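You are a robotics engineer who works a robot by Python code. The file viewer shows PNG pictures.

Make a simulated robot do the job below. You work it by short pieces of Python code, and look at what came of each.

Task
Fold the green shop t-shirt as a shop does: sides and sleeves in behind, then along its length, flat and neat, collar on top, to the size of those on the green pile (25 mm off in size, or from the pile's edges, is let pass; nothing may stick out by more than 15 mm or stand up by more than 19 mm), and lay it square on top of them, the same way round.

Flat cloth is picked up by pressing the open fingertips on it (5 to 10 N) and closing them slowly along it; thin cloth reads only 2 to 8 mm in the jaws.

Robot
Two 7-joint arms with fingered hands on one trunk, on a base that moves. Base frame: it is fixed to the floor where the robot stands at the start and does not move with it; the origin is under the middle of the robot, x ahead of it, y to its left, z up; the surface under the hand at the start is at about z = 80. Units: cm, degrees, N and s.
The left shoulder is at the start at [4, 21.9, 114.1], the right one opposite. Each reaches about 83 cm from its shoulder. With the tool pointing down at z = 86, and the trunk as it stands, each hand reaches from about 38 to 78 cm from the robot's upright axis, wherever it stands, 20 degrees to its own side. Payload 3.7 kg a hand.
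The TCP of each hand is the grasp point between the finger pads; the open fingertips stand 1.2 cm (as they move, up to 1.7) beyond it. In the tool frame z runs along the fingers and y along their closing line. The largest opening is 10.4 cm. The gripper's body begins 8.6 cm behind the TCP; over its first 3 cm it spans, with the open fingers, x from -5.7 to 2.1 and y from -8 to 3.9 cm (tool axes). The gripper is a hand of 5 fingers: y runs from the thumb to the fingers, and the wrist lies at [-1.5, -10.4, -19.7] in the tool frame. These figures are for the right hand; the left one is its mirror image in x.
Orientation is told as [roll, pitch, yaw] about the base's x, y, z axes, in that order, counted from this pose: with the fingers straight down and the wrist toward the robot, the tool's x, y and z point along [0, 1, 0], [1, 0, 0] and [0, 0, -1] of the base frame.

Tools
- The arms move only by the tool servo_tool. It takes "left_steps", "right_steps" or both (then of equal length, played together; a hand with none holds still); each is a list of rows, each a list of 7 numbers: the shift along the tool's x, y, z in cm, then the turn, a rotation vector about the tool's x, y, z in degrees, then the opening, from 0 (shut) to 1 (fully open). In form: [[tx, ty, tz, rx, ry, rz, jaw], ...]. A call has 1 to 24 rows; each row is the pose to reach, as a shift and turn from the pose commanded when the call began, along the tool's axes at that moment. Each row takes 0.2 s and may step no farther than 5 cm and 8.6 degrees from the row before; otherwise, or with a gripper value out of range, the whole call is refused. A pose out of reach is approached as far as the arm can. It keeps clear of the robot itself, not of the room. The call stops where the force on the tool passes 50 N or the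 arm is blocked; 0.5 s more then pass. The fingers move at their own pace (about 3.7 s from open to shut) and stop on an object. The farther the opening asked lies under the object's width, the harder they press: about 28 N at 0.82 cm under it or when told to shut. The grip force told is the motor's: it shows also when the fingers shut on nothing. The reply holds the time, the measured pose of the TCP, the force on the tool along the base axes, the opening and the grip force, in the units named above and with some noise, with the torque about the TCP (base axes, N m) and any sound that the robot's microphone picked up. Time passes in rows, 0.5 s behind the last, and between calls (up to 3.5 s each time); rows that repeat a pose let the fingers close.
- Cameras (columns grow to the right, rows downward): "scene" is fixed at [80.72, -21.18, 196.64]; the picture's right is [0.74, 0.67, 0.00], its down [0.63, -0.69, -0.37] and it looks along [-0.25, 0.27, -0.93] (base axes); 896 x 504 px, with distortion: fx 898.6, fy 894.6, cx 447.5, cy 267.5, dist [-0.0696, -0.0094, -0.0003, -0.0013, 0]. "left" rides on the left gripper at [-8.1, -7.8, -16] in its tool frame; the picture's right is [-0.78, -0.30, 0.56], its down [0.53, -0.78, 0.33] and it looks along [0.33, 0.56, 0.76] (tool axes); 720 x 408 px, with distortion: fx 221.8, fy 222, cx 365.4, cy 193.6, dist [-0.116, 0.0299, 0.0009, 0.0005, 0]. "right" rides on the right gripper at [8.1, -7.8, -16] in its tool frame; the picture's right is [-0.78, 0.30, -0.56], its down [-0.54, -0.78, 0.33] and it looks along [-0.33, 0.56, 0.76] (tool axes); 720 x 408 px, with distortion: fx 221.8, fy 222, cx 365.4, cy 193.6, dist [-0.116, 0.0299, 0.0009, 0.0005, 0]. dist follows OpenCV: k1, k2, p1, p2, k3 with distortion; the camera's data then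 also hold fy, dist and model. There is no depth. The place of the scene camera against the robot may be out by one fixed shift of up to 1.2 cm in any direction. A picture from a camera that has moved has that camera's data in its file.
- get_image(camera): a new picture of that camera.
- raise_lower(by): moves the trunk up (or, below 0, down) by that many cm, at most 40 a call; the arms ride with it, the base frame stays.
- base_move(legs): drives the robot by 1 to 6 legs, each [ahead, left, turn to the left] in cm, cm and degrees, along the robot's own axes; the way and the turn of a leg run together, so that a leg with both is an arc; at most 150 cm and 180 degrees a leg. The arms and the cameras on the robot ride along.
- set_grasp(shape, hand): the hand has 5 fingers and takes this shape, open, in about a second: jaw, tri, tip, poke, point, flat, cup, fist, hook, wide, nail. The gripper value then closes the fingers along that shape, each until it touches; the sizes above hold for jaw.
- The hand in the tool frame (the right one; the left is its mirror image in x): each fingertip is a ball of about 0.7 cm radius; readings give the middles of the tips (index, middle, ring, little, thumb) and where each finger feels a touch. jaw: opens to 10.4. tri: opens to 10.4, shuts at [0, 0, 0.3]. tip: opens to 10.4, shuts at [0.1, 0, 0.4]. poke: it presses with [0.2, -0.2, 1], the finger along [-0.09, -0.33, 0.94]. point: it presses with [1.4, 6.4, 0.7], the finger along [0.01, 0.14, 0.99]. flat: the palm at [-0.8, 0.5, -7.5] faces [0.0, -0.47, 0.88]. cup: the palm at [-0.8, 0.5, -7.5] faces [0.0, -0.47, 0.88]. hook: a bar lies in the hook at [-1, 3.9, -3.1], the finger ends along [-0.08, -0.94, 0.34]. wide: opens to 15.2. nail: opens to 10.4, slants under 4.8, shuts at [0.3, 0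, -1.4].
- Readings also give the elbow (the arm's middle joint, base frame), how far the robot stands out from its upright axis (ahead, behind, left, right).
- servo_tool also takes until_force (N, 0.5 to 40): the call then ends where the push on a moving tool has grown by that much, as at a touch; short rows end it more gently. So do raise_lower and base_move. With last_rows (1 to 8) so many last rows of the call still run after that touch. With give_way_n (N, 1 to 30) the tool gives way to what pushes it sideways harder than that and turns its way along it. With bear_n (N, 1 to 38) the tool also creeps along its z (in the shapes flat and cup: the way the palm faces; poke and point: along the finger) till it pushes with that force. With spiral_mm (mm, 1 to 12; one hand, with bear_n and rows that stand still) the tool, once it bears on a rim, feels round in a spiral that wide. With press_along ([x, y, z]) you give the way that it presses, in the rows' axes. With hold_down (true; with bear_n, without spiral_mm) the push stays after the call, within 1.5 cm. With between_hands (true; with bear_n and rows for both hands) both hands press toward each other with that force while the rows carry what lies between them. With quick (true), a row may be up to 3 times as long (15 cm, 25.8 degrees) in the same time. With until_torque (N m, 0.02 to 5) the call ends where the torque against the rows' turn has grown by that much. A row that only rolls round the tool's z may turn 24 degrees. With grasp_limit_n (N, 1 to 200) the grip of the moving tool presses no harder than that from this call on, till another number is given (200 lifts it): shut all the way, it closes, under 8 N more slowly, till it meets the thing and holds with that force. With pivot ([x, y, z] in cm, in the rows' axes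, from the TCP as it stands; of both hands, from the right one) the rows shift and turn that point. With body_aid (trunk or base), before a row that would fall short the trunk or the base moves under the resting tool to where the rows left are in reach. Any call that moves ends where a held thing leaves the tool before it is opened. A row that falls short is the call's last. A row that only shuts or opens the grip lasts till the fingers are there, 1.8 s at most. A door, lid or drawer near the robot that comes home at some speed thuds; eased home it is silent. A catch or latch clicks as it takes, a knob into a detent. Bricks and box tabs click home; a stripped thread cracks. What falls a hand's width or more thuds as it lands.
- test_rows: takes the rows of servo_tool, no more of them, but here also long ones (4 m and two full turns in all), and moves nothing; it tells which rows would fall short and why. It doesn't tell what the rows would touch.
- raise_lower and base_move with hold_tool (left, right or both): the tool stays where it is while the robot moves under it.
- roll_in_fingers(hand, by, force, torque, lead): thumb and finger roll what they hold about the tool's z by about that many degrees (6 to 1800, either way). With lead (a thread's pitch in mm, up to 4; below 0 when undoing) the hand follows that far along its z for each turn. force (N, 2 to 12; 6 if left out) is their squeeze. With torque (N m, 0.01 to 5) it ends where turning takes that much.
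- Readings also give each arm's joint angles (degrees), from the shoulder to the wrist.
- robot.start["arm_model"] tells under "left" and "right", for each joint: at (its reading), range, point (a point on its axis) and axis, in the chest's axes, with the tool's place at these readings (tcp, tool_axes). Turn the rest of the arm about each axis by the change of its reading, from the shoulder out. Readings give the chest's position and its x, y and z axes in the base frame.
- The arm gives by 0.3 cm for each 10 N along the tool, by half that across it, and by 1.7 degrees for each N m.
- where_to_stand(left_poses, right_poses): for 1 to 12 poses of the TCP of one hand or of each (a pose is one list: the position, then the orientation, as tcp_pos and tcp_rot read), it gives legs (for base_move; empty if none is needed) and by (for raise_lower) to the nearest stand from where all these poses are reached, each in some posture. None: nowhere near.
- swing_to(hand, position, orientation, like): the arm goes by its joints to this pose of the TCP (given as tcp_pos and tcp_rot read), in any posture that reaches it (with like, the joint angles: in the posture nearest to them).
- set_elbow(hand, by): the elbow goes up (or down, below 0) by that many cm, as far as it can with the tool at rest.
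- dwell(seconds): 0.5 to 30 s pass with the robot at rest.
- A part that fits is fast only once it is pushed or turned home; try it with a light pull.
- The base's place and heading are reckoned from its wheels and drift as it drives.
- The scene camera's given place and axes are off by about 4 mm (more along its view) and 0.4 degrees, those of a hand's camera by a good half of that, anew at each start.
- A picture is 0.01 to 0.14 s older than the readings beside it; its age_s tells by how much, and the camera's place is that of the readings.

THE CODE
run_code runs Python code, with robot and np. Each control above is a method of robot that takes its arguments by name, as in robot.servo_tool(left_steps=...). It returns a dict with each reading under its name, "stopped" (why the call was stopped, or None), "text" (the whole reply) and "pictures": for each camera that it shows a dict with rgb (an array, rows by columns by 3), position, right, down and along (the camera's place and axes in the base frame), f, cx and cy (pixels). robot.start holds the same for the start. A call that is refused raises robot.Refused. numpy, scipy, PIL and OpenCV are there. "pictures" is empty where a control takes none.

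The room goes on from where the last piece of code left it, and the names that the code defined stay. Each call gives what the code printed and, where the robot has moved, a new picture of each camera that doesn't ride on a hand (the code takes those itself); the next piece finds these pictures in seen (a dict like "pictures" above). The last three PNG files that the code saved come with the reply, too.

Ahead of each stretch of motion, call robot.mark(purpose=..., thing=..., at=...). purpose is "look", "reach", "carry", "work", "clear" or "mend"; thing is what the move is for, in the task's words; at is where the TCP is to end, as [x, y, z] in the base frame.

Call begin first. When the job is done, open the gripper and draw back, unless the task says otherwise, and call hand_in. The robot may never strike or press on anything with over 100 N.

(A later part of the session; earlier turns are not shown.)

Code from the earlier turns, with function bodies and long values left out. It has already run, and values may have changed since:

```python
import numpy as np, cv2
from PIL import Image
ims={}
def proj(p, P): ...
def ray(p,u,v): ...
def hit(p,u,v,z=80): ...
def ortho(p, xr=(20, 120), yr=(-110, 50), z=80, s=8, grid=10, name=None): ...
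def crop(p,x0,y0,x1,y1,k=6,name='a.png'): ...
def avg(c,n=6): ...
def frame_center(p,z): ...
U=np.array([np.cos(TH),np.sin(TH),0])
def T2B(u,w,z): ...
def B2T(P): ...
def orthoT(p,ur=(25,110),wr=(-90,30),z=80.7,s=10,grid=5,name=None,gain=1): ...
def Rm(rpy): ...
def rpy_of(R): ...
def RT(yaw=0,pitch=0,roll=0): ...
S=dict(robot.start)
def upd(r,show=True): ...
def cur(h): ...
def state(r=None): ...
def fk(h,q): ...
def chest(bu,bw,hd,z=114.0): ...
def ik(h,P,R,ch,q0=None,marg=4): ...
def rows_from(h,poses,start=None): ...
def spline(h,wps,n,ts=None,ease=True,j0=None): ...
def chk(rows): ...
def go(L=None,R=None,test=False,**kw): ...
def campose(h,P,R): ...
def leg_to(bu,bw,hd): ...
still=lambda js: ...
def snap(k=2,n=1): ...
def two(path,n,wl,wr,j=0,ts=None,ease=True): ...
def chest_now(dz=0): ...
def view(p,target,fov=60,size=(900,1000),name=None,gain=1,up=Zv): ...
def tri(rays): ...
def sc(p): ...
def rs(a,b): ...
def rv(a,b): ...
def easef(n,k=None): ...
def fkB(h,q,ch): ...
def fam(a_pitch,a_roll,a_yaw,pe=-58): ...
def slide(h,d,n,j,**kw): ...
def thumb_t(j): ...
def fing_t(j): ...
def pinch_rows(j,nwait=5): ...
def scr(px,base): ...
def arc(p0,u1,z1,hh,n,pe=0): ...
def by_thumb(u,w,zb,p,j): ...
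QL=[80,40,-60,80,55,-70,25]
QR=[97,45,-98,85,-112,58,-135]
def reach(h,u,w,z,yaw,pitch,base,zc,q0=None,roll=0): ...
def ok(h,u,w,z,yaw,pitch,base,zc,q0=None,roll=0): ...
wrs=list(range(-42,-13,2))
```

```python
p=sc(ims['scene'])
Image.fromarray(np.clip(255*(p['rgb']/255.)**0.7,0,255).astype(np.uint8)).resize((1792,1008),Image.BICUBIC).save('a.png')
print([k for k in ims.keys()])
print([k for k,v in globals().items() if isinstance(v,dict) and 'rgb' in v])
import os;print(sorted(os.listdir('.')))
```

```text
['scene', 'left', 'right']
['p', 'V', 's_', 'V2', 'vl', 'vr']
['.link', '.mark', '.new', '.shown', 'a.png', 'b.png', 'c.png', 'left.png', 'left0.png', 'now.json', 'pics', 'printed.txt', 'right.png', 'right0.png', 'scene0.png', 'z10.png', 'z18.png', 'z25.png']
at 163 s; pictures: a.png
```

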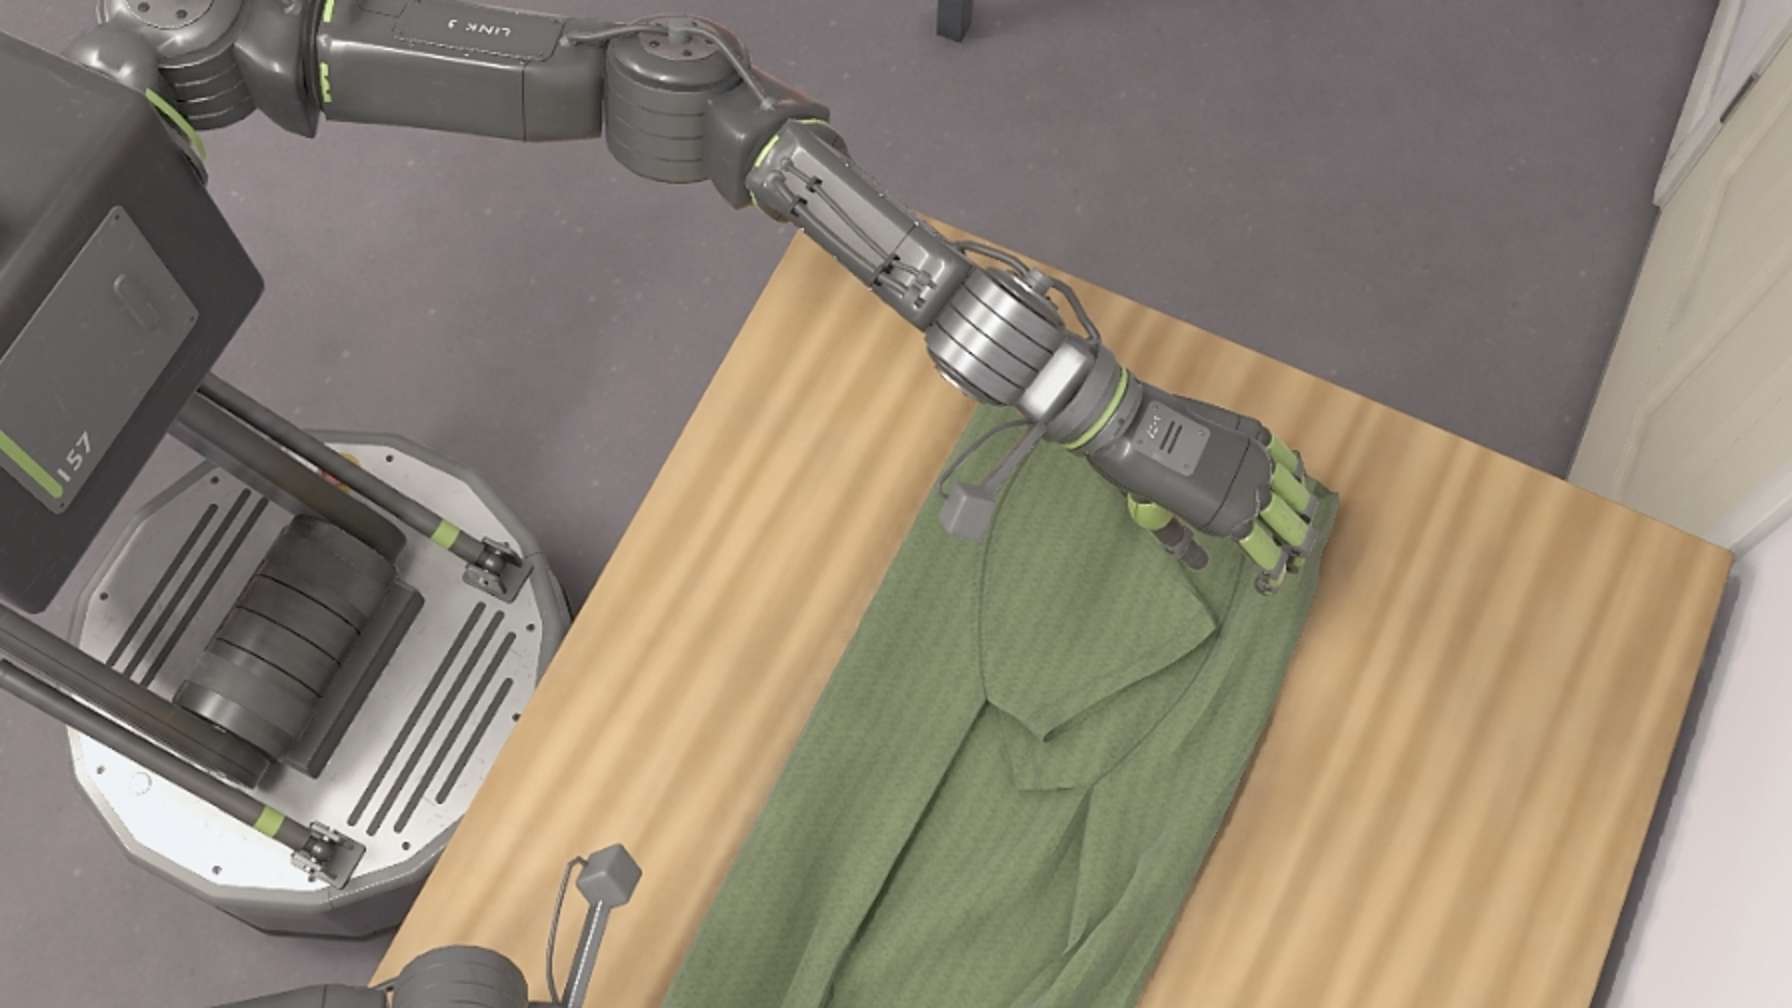

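```python
B1=(10.7,-23.3,-34)
print(ok('left',74,2.1,92,0,-25,B1,102),ok('right',63.9,-42.9,92,0,-15,B1,102))
lg=leg_to(*B1);print(lg)
robot.mark(purpose='reach',thing='green t-shirt: stand for the fold along its length',at=list(map(float,cur('left')[0])))
r=robot.base_move(legs=[lg],hold_tool='both');upd(r);print(r['text'][:300])
```

```text
(np.True_, array([ 87.70680644, 112.92726159, -81.3531318 , 124.90863544,
        43.75353238, -55.41181584,  60.93534187]), np.float64(31.832853334240703), array([ 34.59975704,  23.26912538, 102.77072612])) (np.True_, array([ 100.29090136,    8.44072633,  -91.63303096,   86.83636147,
       -121.27598077,   56.03403859, -122.63981099]), np.float64(47.08087155432973), array([ 26.38596874, -63.44524631, 107.73442914]))
[16.085140486608395, 1.3064502938563358, -33.5]
t 168.3 stopped None base [16.61, -19.18, -16.7] T [ 10.4 -23.1] chest z 102.08
  left T [73.4   3.02 91.98] r/p/y [  0.  -24.9   0.6] F [0.3, -0.4, 0.0] w 3.43 gf 0.2 q [67, 114, -67, 125, 43, -50, 69]
  right T [ 63.91 -42.2   92.03] r/p/y [  0.3 -15.    0.4] F [-0.3, -0.2, 0.3] w 3.67 gf 0.0 q [102, 9, -93, 86, -120, 54, -122]
t: 168.3
left_tcp_pos: [69.48, 23.86, 91.98]
left_tcp_rot: [0.0, -24.9, 17.2]
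left_force: [0.3, -0.4, 0.0]
left_torque: [0.02, 0.02, 0.04]
left_grip_width: 3.43
left_grip_force: 0.2
left_shape: jaw
left_fingertips: [[-0.6, 2.36, 0.38], [1.09, 2.47, 0.52], [2.72, 2.37, 0.06], [4.29, 2.61, -1.19], [0.
at 168 s; pictures: scene
```

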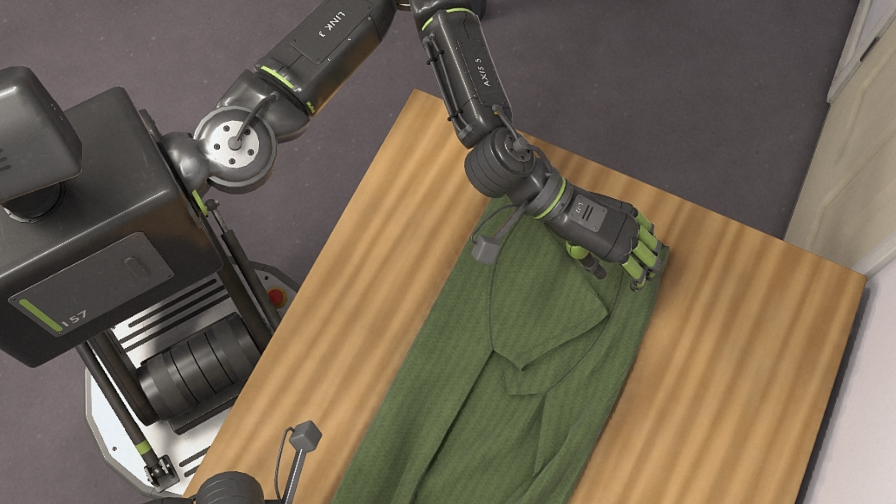

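```python
old=dict(ims)
ims['scene']=avg('scene',8);ims['left']=avg('left',6);ims['right']=avg('right',6)
def mark_tips(p,h,box,k=8,name='a.png'):
    P,R=cur(h);tips=[P+R@np.array(t) for t in S[h+'_fingertips']]
    x0,y0,x1,y1=box
    im=np.array(Image.fromarray(np.clip(255*(p['rgb']/255.)**0.7,0,255).astype(np.uint8)).crop(box).resize(((x1-x0)*k,(y1-y0)*k),Image.BICUBIC))
    for t in tips:
        uv=proj(p,t);rr=0.7*p['f']/np.linalg.norm(t-p['position'])*k
        cv2.circle(im,(int((uv[0]+.5-x0)*k),int((uv[1]+.5-y0)*k)),int(rr),(255,0,0),1)
    Image.fromarray(im).save(name)
mark_tips(sc(ims['scene']),'left',(560,215,690,310))
a=orthoT(ims['right'],ur=(48,86),wr=(-60,-10),z=80.9,s=14,gain=1.3)
b=orthoT(old['right'],ur=(48,86),wr=(-60,-10),z=80.9,s=14,gain=1.3)
Image.fromarray(np.hstack([a,b])).save('b.png')
a=orthoT(ims['left'],ur=(55,86),wr=(-25,22),z=80.7,s=14,gain=1.3)
b=orthoT(sc(ims['scene']),ur=(55,86),wr=(-25,22),z=80.7,s=14,gain=1.3)
Image.fromarray(np.hstack([a,b])).save('c.png')
```

```text
at 168 s; pictures: a.png, b.png, c.png
```

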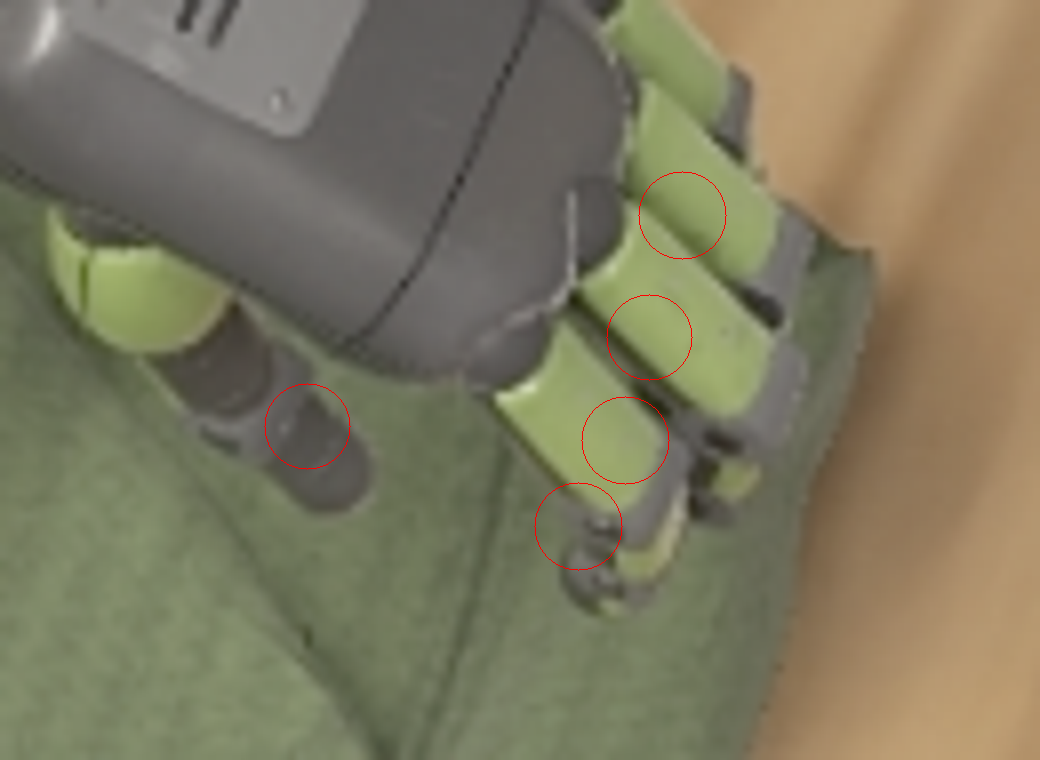

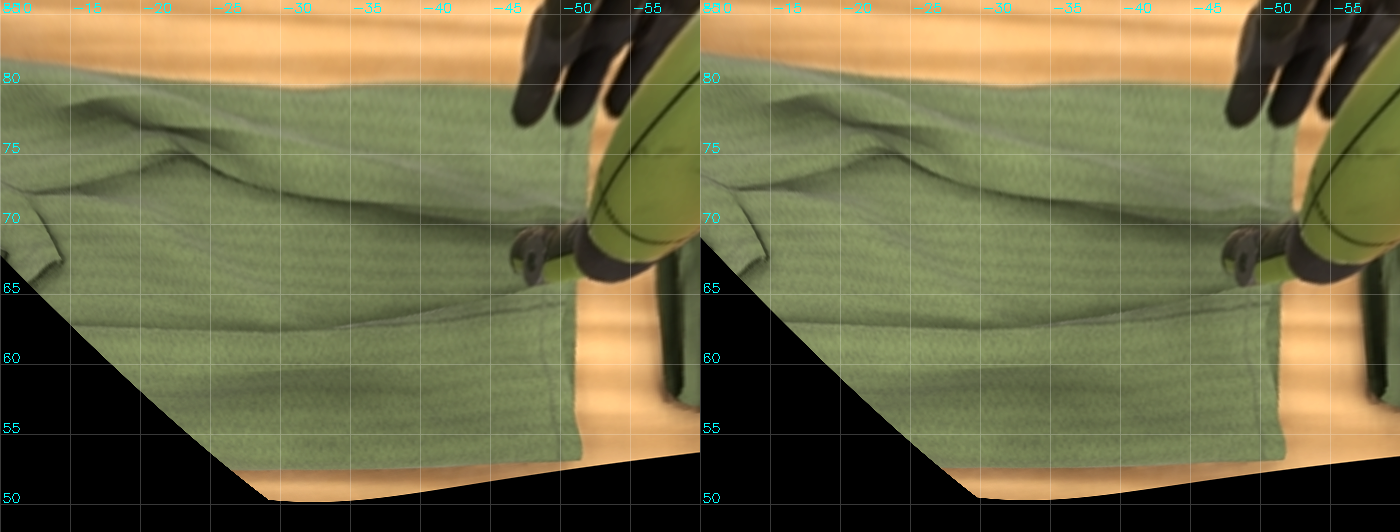

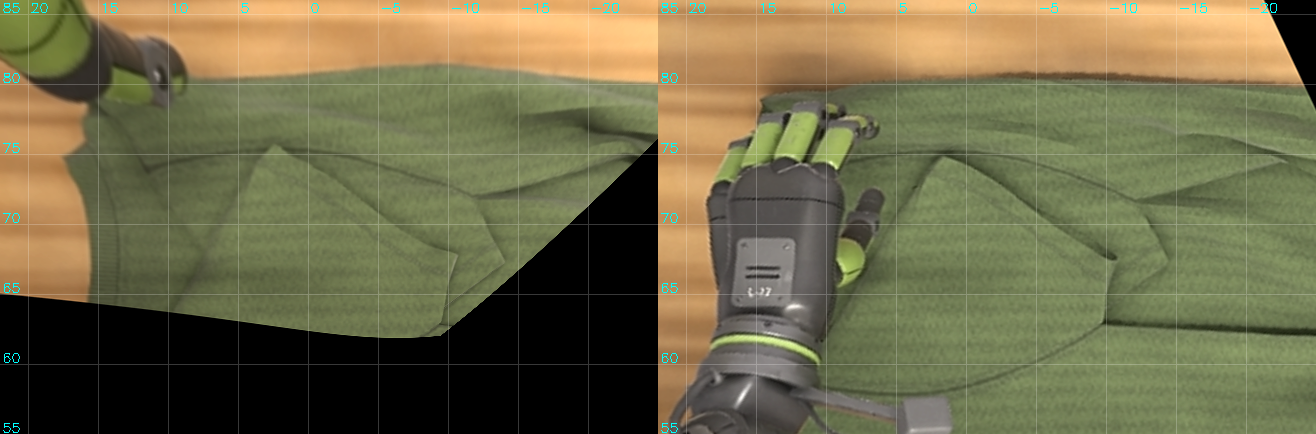

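```python
L=spline('left',[[77,-9,90,-50,-12,0,0.55],[79.2,-19.2,85,-90,0,0,0.7]],16)
go(L,None,test=True)
```

```text
steps [(np.float64(2.08), np.float64(7.23))]
every row is in reach
left fingertips at the last pose, as now bent (base frame): [[81.5, 1.7, 84.6], [83.1, 2.1, 84.6], [84.7, 2.6, 85.0], [86.2, 2.9, 86.2], [80.7, 6.5, 84.7]]
at 168 s; pictures: scene
```

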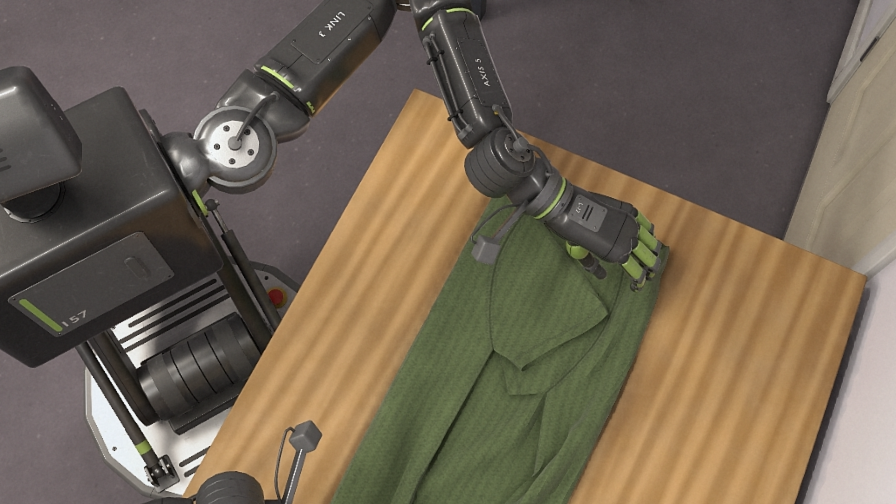

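```python
L=spline('left',[[77,-9,90,-50,-12,0,0.55],[78.6,-19.2,84.6,-90,0,0,0.7]],16)
robot.mark(purpose='reach',thing='green t-shirt: ruck in the far side flap',at=list(map(float,L[-1][0])))
go(L,None)
ims['scene']=avg('scene',6);ims['left']=avg('left',6);ims['right']=avg('right',8)
vr=view(ims['right'],T2B(76,-22,82),fov=32,size=(1300,800),name='a.png',gain=1.3)
vl=view(ims['left'],T2B(77,-20,82),fov=45,size=(1200,900),name='b.png',gain=1.3,up=U)
```

```text
steps [(np.float64(2.11), np.float64(7.23))]
t 171.8 stopped None base [16.6, -19.18, -16.7] T [ 10.4 -23.1] chest z 102.1
  left T [ 78.62 -19.23  84.6 ] r/p/y [ -0.1   0.1 -90. ] F [0.0, -0.3, -0.1] w 7.18 gf 0.1 q [72, 57, -52, 63, 101, -84, -55]
  right T [ 63.93 -42.19  92.02] r/p/y [  0.3 -15.    0.4] F [-0.4, -0.1, 0.4] w 3.67 gf 0.0 q [102, 9, -93, 87, -120, 55, -122]
at 172 s; pictures: scene, a.png, b.png
```

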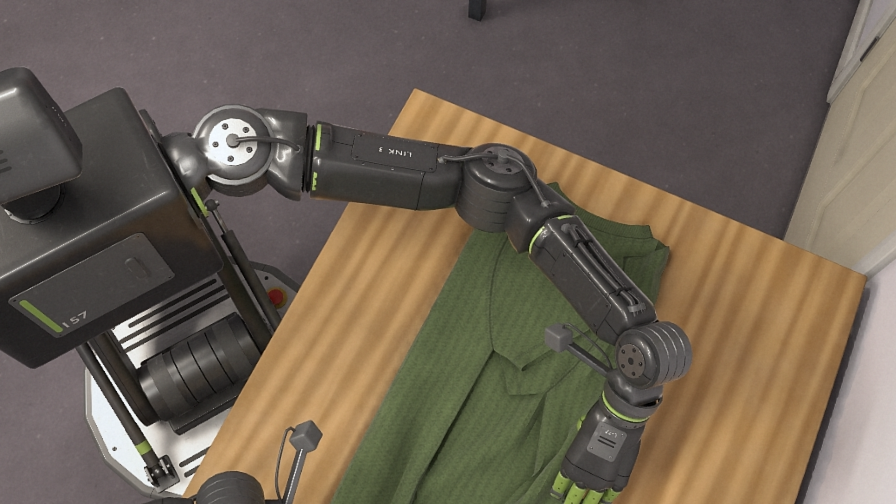

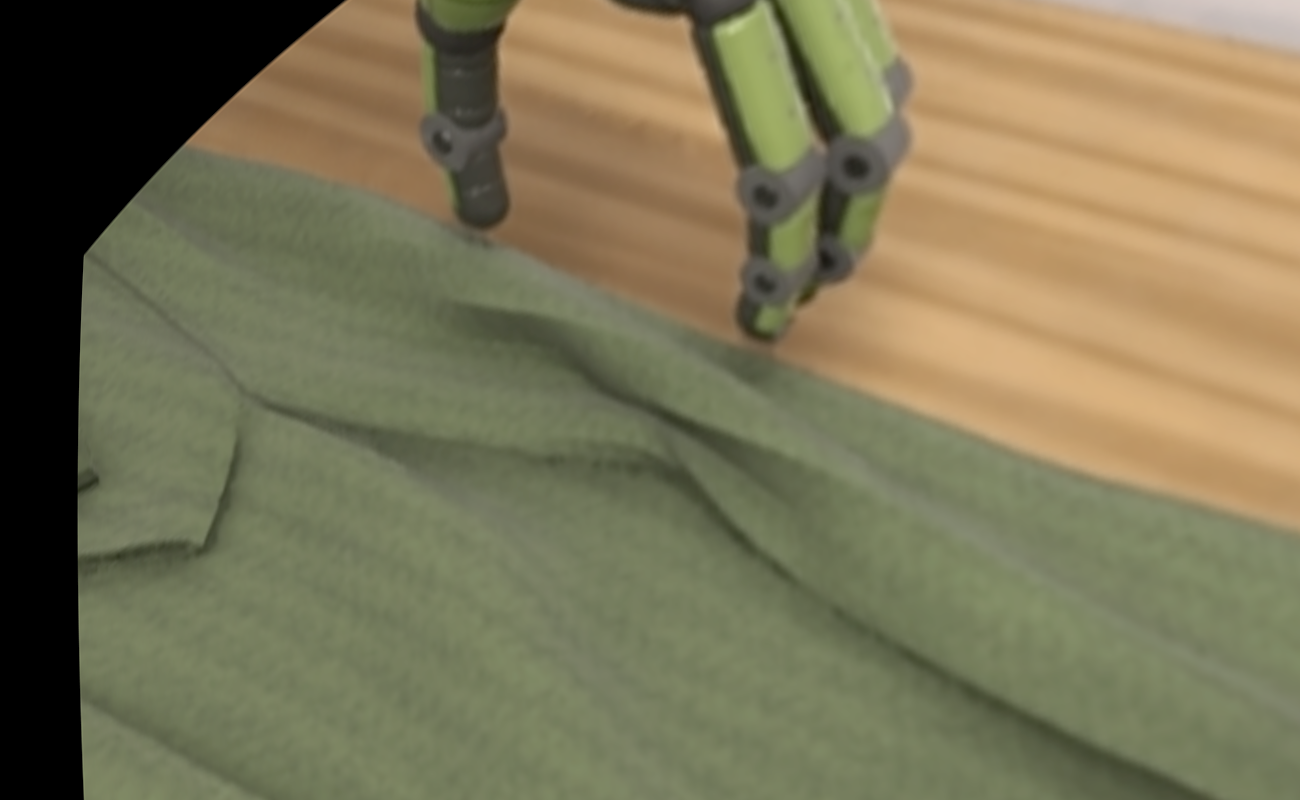

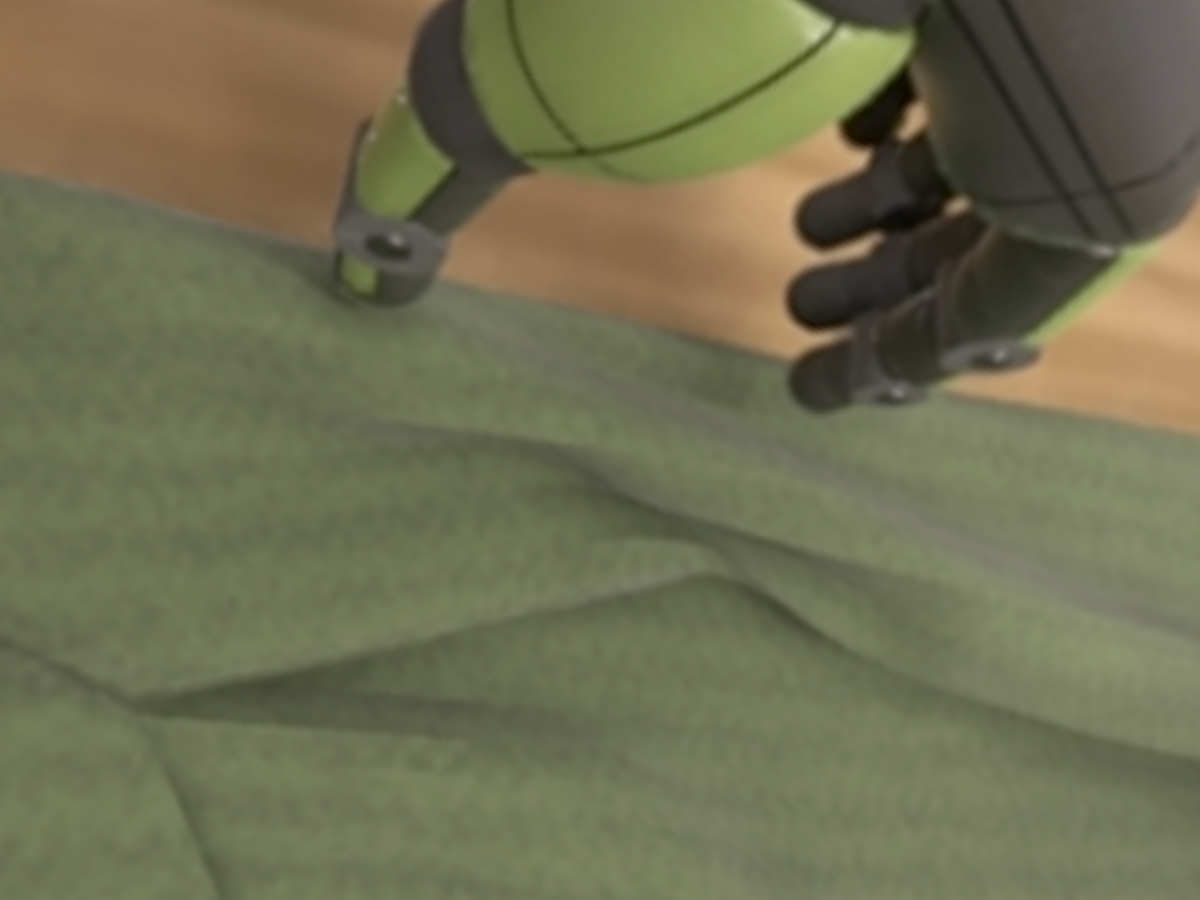

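```python
L=spline('left',[[78.3,-19.2,82.9,-90,0,0,0.7],[77.2,-19.2,82.45,-90,0,0,0.7],[70.0,-19.2,82.45,-90,0,0,0.7],[68.8,-19.6,83.2,-90,0,0,0.7],[68.8,-21.5,86,-90,0,0,0.7]],18)
robot.mark(purpose='work',thing='green t-shirt: smooth the far side flap',at=list(map(float,L[-1][0])))
go(L,None)
ims['scene']=avg('scene',6);ims['left']=avg('left',6);ims['right']=avg('right',8)
vr=view(ims['right'],T2B(74,-22,82),fov=42,size=(1300,800),name='a.png',gain=1.3)
vl=view(ims['left'],T2B(73,-18,82),fov=55,size=(1300,900),name='b.png',gain=1.3,up=U)
orthoT(sc(ims['scene']),ur=(50,86),wr=(-32,20),z=81,s=24,name='c.png',gain=1.5);
```

```text
steps [(np.float64(1.07), np.float64(0.06))]
t 176.6 stopped None base [16.61, -19.18, -16.7] T [ 10.4 -23.1] chest z 102.01
  left T [ 68.76 -21.55  86.05] r/p/y [  0.1   0.1 -89.9] F [0.2, -0.3, -0.1] w 7.2 gf 0.1 q [66, 69, -52, 94, 103, -76, -35]
  right T [ 63.93 -42.19  92.02] r/p/y [  0.3 -15.    0.4] F [-0.2, -0.1, 0.4] w 3.67 gf 0.1 q [102, 9, -93, 86, -120, 55, -122]
at 177 s; pictures: scene, a.png, b.png, c.png
```

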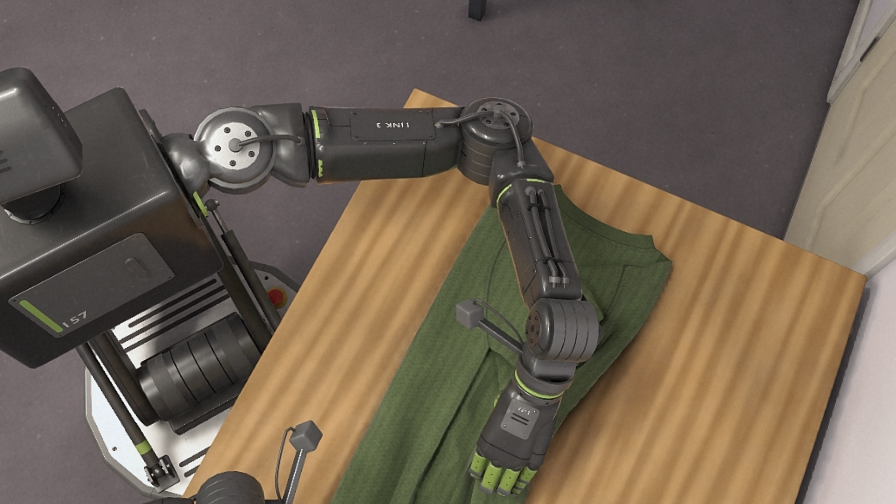

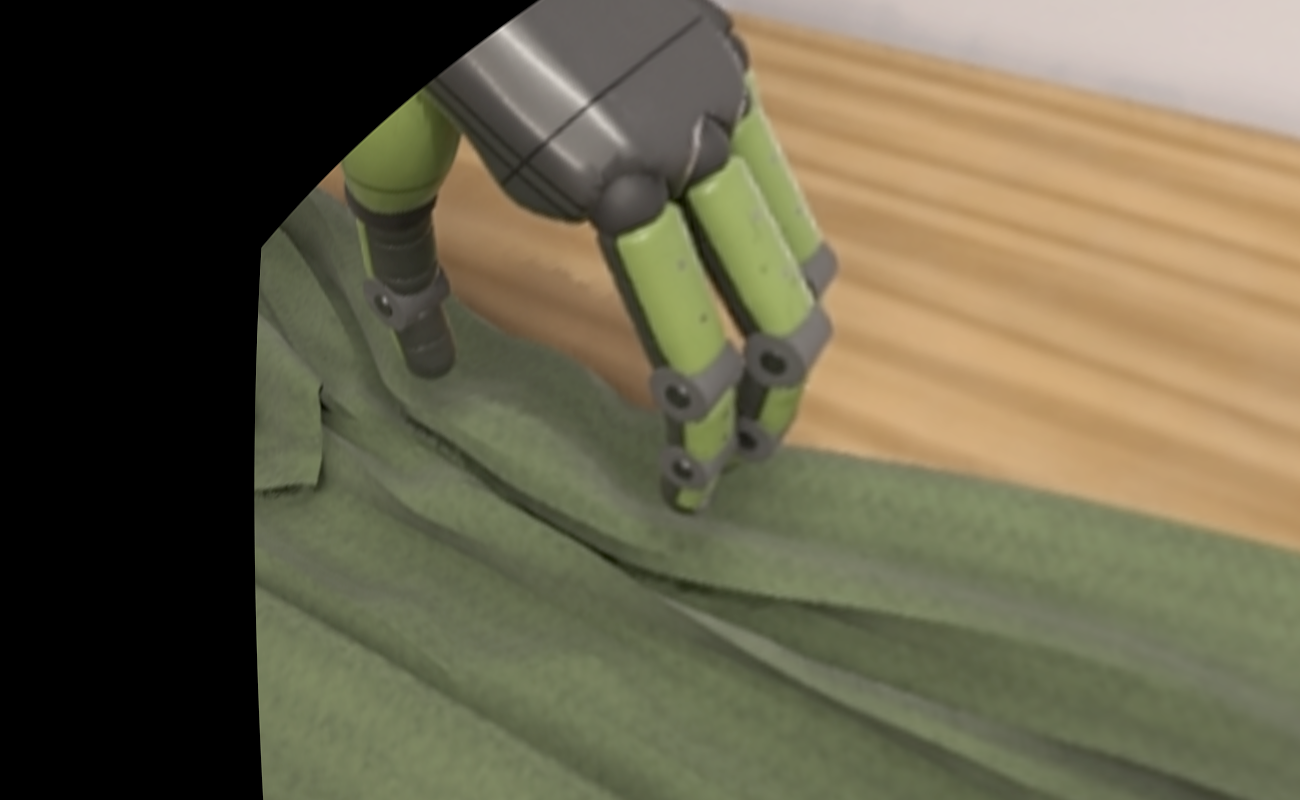

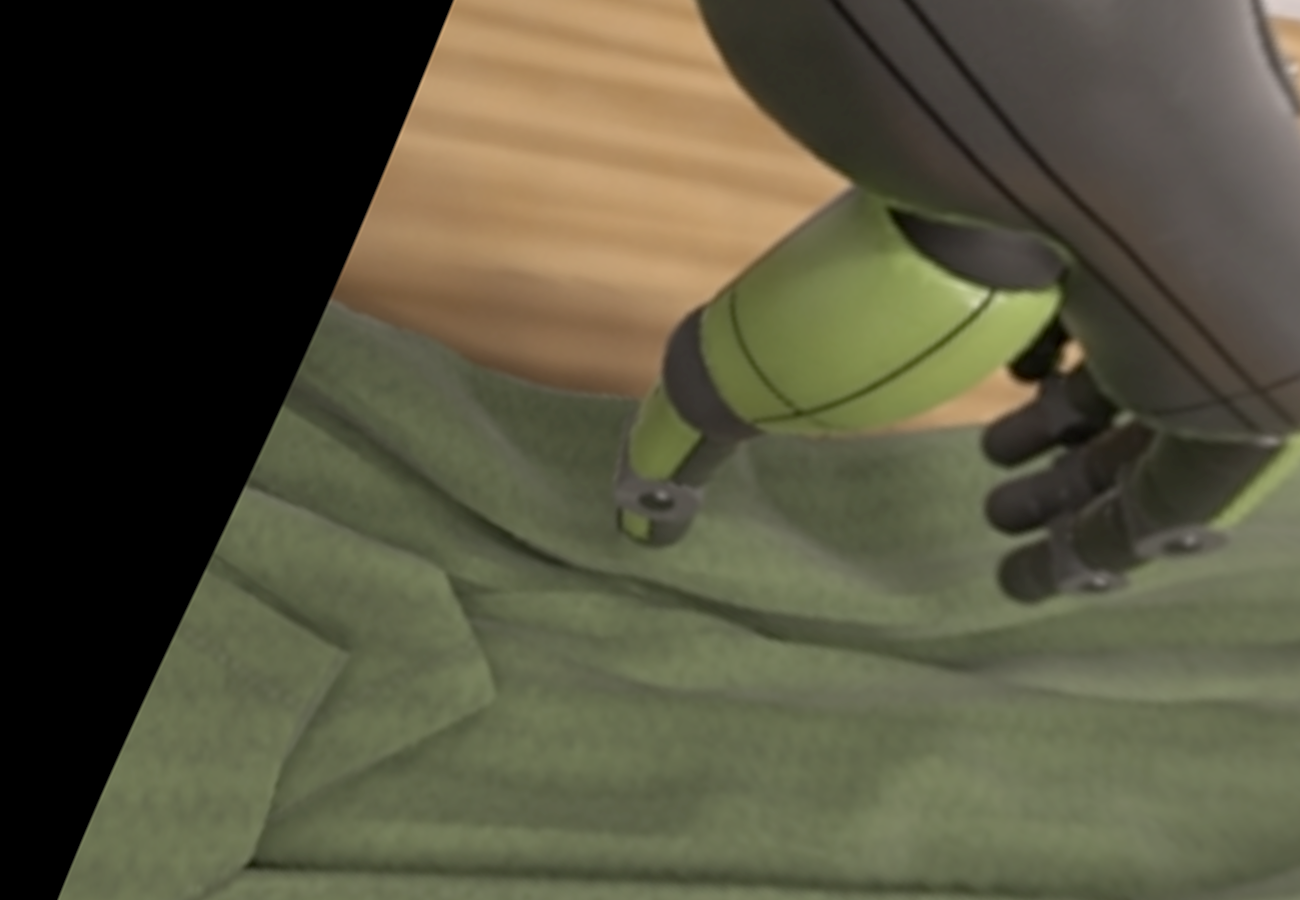

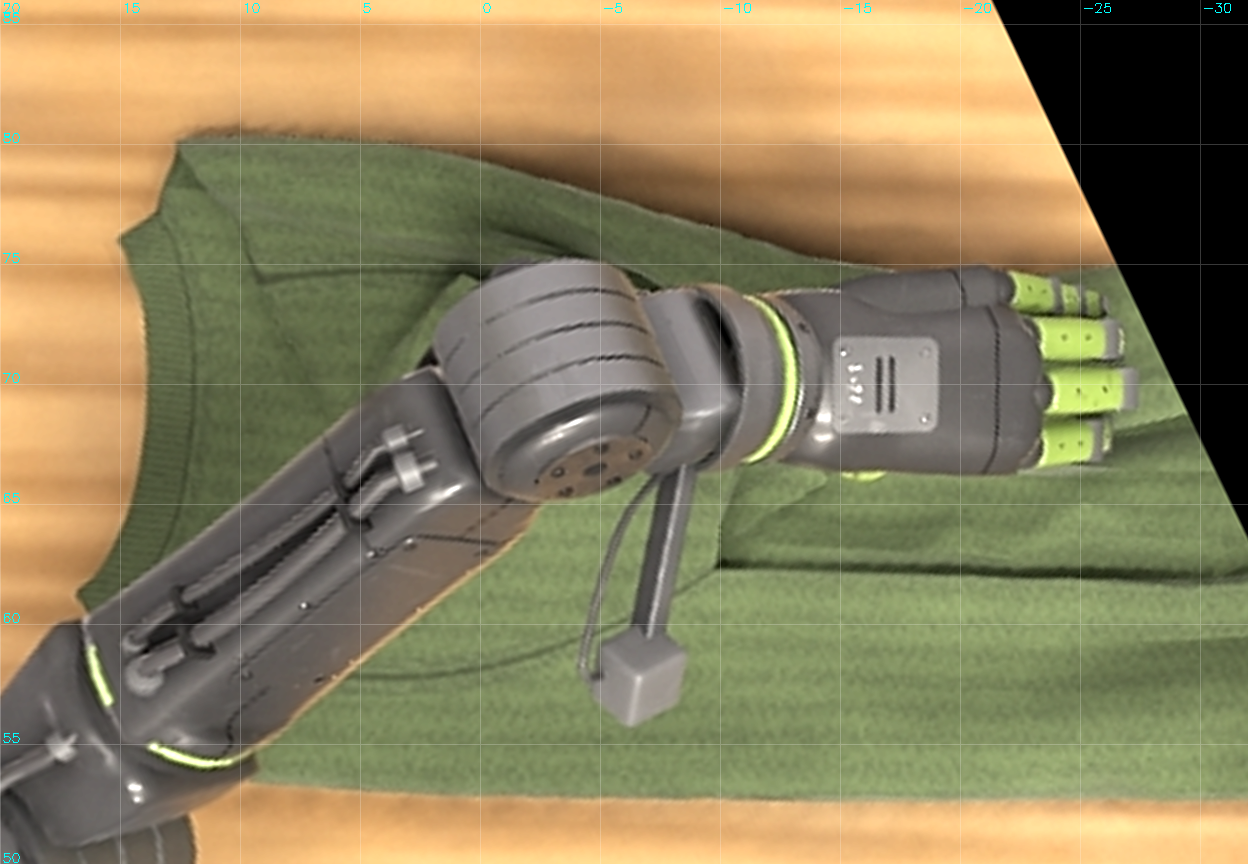

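```python
snap(2,6)
orthoT(ims['right'],ur=(48,86),wr=(-58,-5),z=81.0,s=24,name='a.png',gain=1.3);
```

```text
at 177 s; pictures: left.png, right.png, a.png
```

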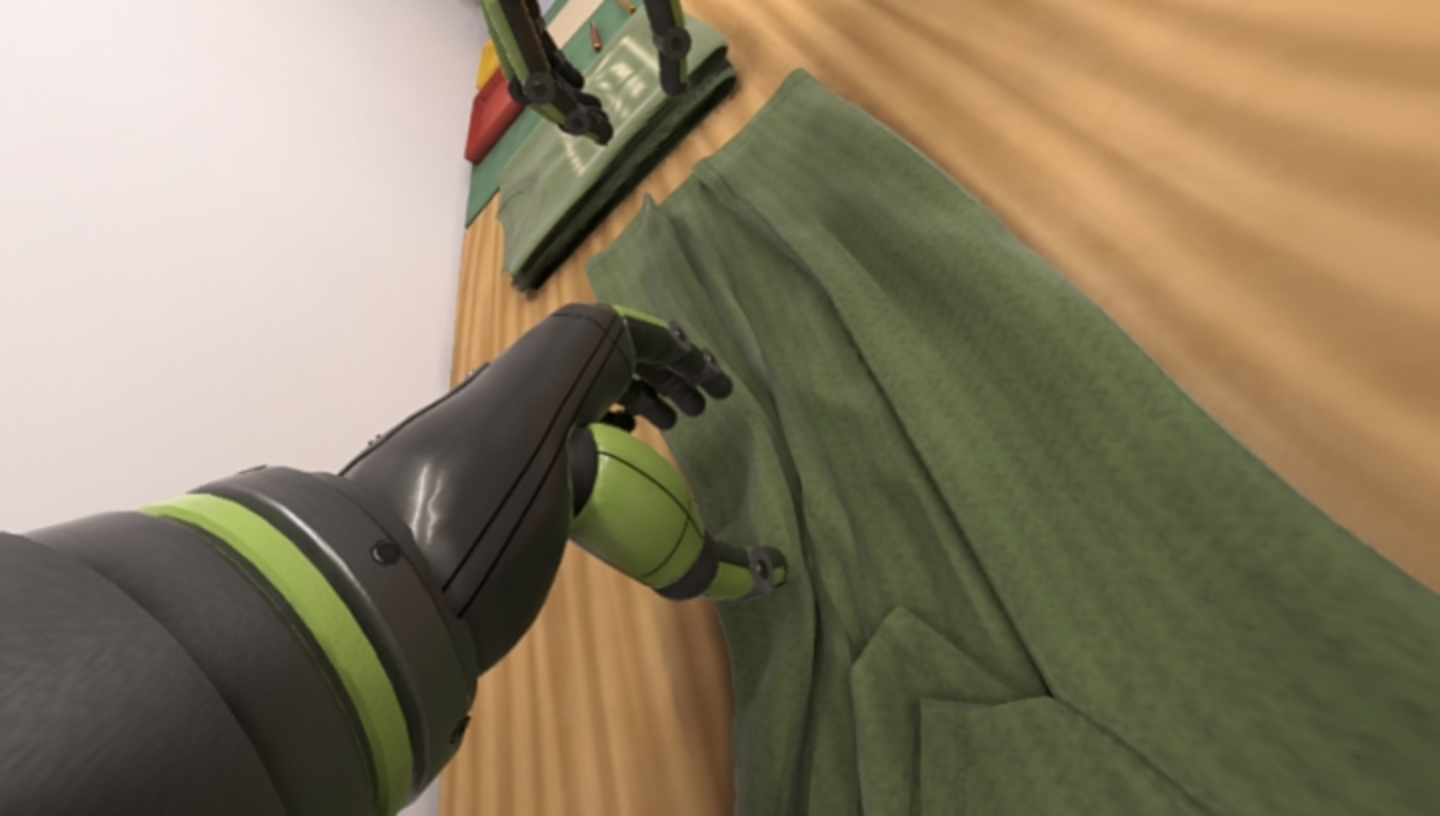

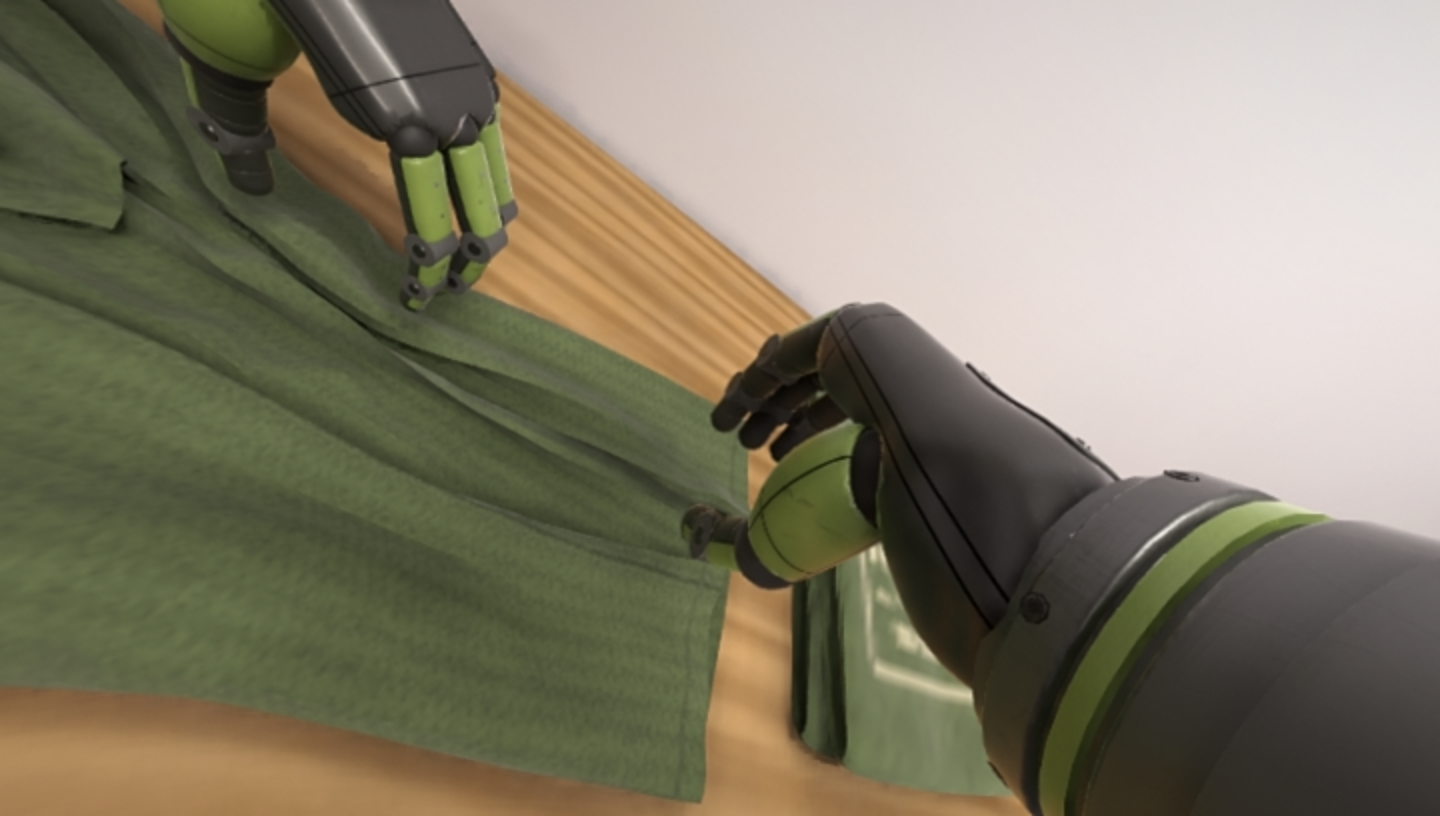

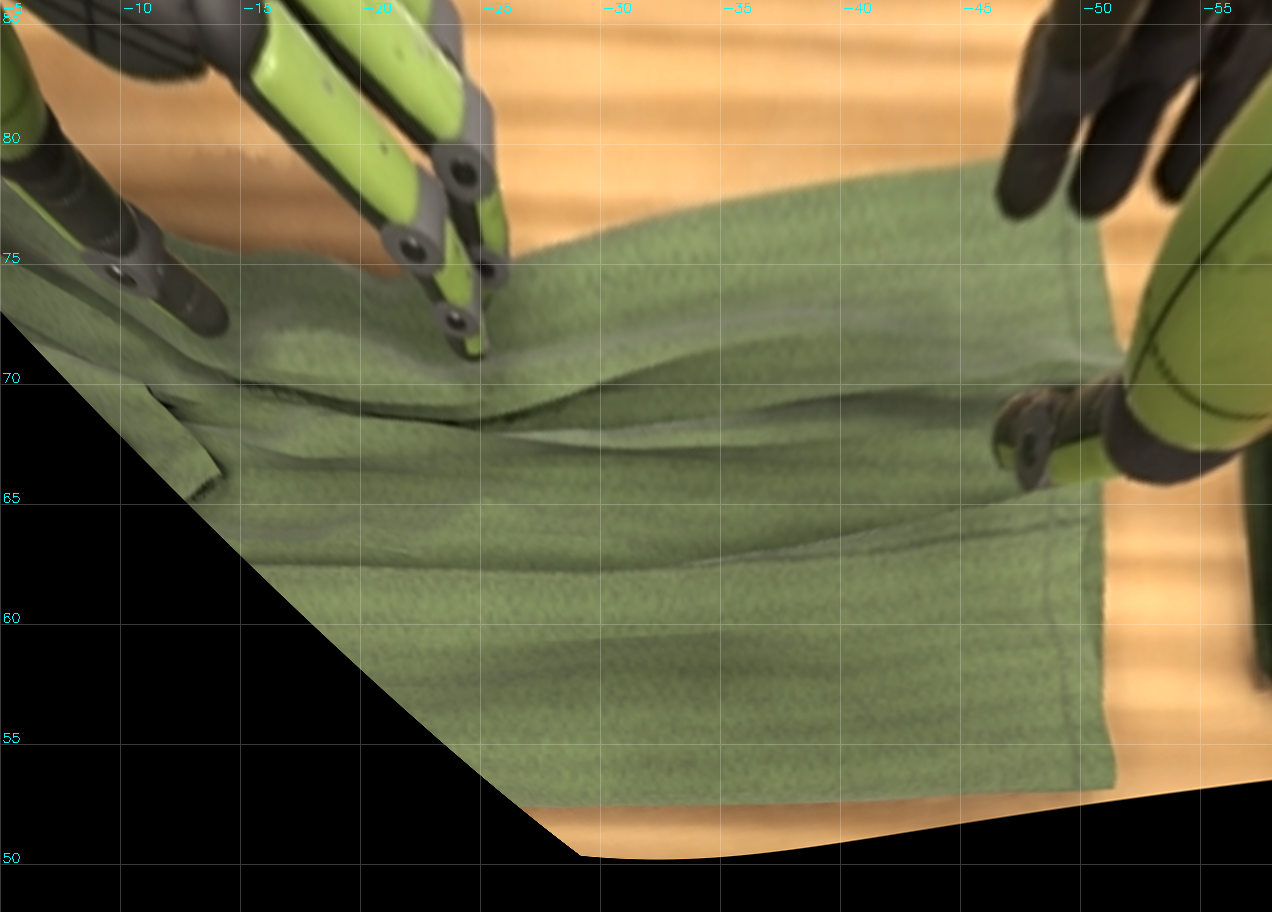

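```python
a=orthoT(ims['left'],ur=(55,84),wr=(-45,0),z=81.0,s=28,name='a.png',gain=1.5)
vl=view(ims['left'],T2B(70,-30,81),fov=50,size=(1200,900),name='b.png',gain=1.4)
print(B2T(ims['left']['position']))
```

```text
[ 60.74904335 -13.69611378 102.03      ]
at 177 s; pictures: a.png, b.png
```

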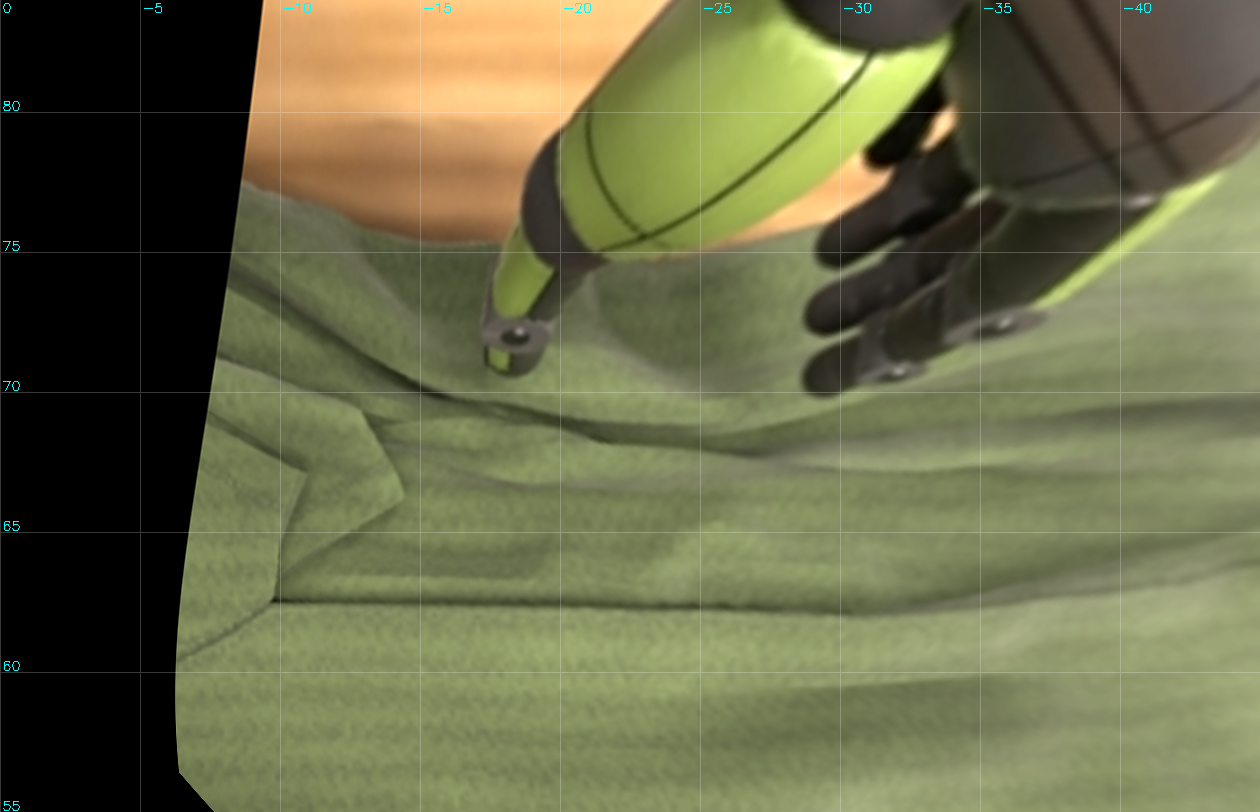

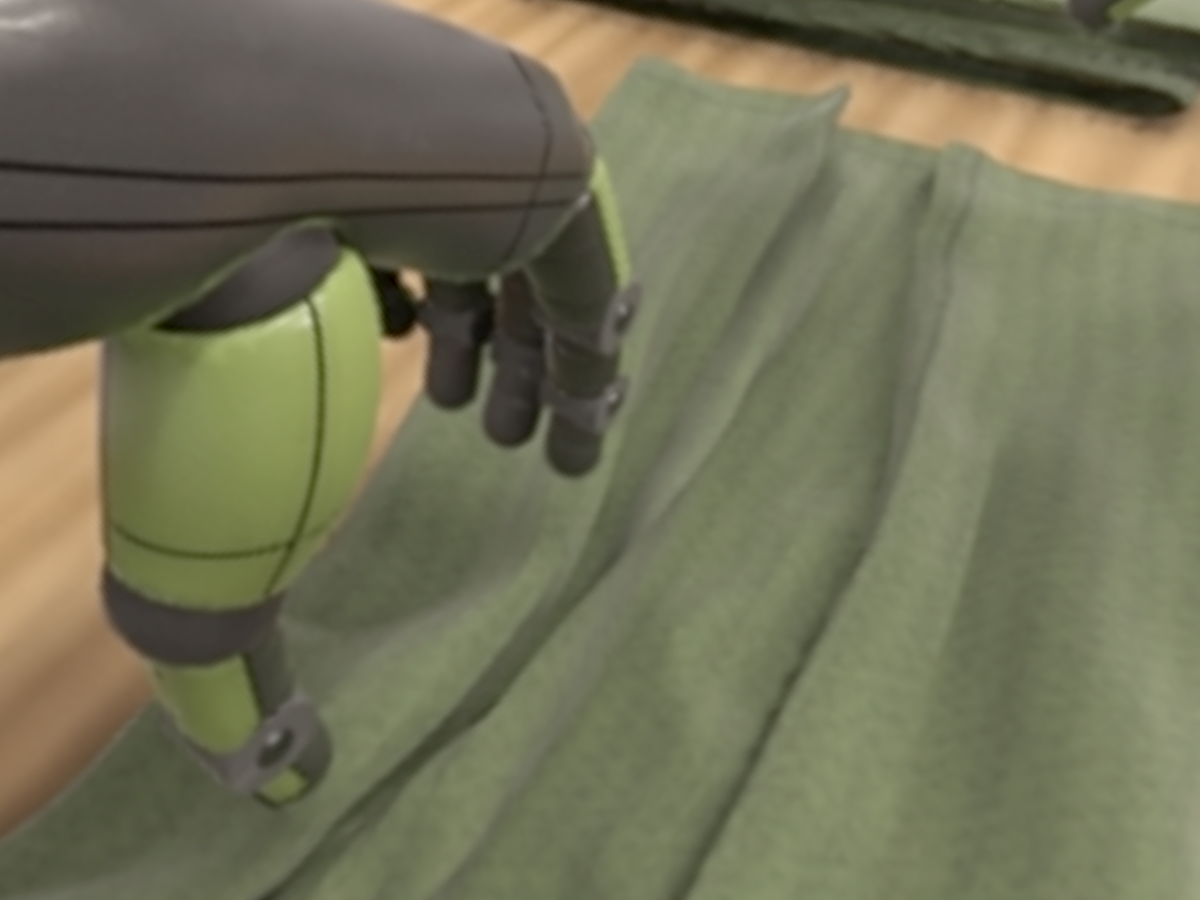

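```python
robot.mark(purpose='mend',thing='green t-shirt: draw the far crease back out',at=list(map(float,T2B(78.1,-19.7,81.9))))
L=spline('left',[[72.2,-19.9,84.8,-90,0,0,0.7],[72.7,-19.7,82.4,-90,0,0,0.7]],7)
go(L,None)
rows=still([0.7]*3)+slide('left',(5.4,0,0),10,0.7)
r=robot.servo_tool(left_steps=rows,bear_n=3);upd(r);print(r.get('left_touch'))
ims['scene']=avg('scene',6);ims['left']=avg('left',6);ims['right']=avg('right',8)
orthoT(ims['right'],ur=(48,86),wr=(-58,-5),z=81.0,s=24,name='a.png',gain=1.3)
vl=view(ims['left'],T2B(75,-20,82),fov=60,size=(1300,900),name='b.png',gain=1.3,up=U)
orthoT(sc(ims['scene']),ur=(50,86),wr=(-32,20),z=81,s=24,name='c.png',gain=1.5);
```

```text
steps [(np.float64(1.4), np.float64(0.06))]
t 178.4 stopped None base [16.61, -19.18, -16.7] T [ 10.4 -23.1] chest z 102.12
  left T [ 72.68 -19.66  82.37] r/p/y [  0.   -0.1 -90.3] F [-0.2, -0.4, 0.1] w 7.2 gf 0.0 q [64, 67, -54, 83, 105, -74, -46]
  right T [ 63.93 -42.19  92.01] r/p/y [  0.3 -15.    0.4] F [-0.2, 0.0, 0.3] w 3.67 gf 0.1 q [102, 9, -93, 87, -120, 54, -122]
t 181.5 stopped None base [16.6, -19.18, -16.7] T [ 10.4 -23.1] chest z 102.13
  left T [ 78.04 -19.72  81.92] r/p/y [  0.1  -0.3 -90.3] F [-1.8, -0.9, 3.3] w 7.72 gf 10.3 q [69, 58, -54, 65, 103, -79, -56]
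  right T [ 63.91 -42.19  92.03] r/p/y [  0.3 -15.    0.4] F [-0.4, -0.1, 0.3] w 3.67 gf 0.0 q [102, 9, -93, 86, -120, 54, -122]
None
at 182 s; pictures: scene, a.png, b.png, c.png
```

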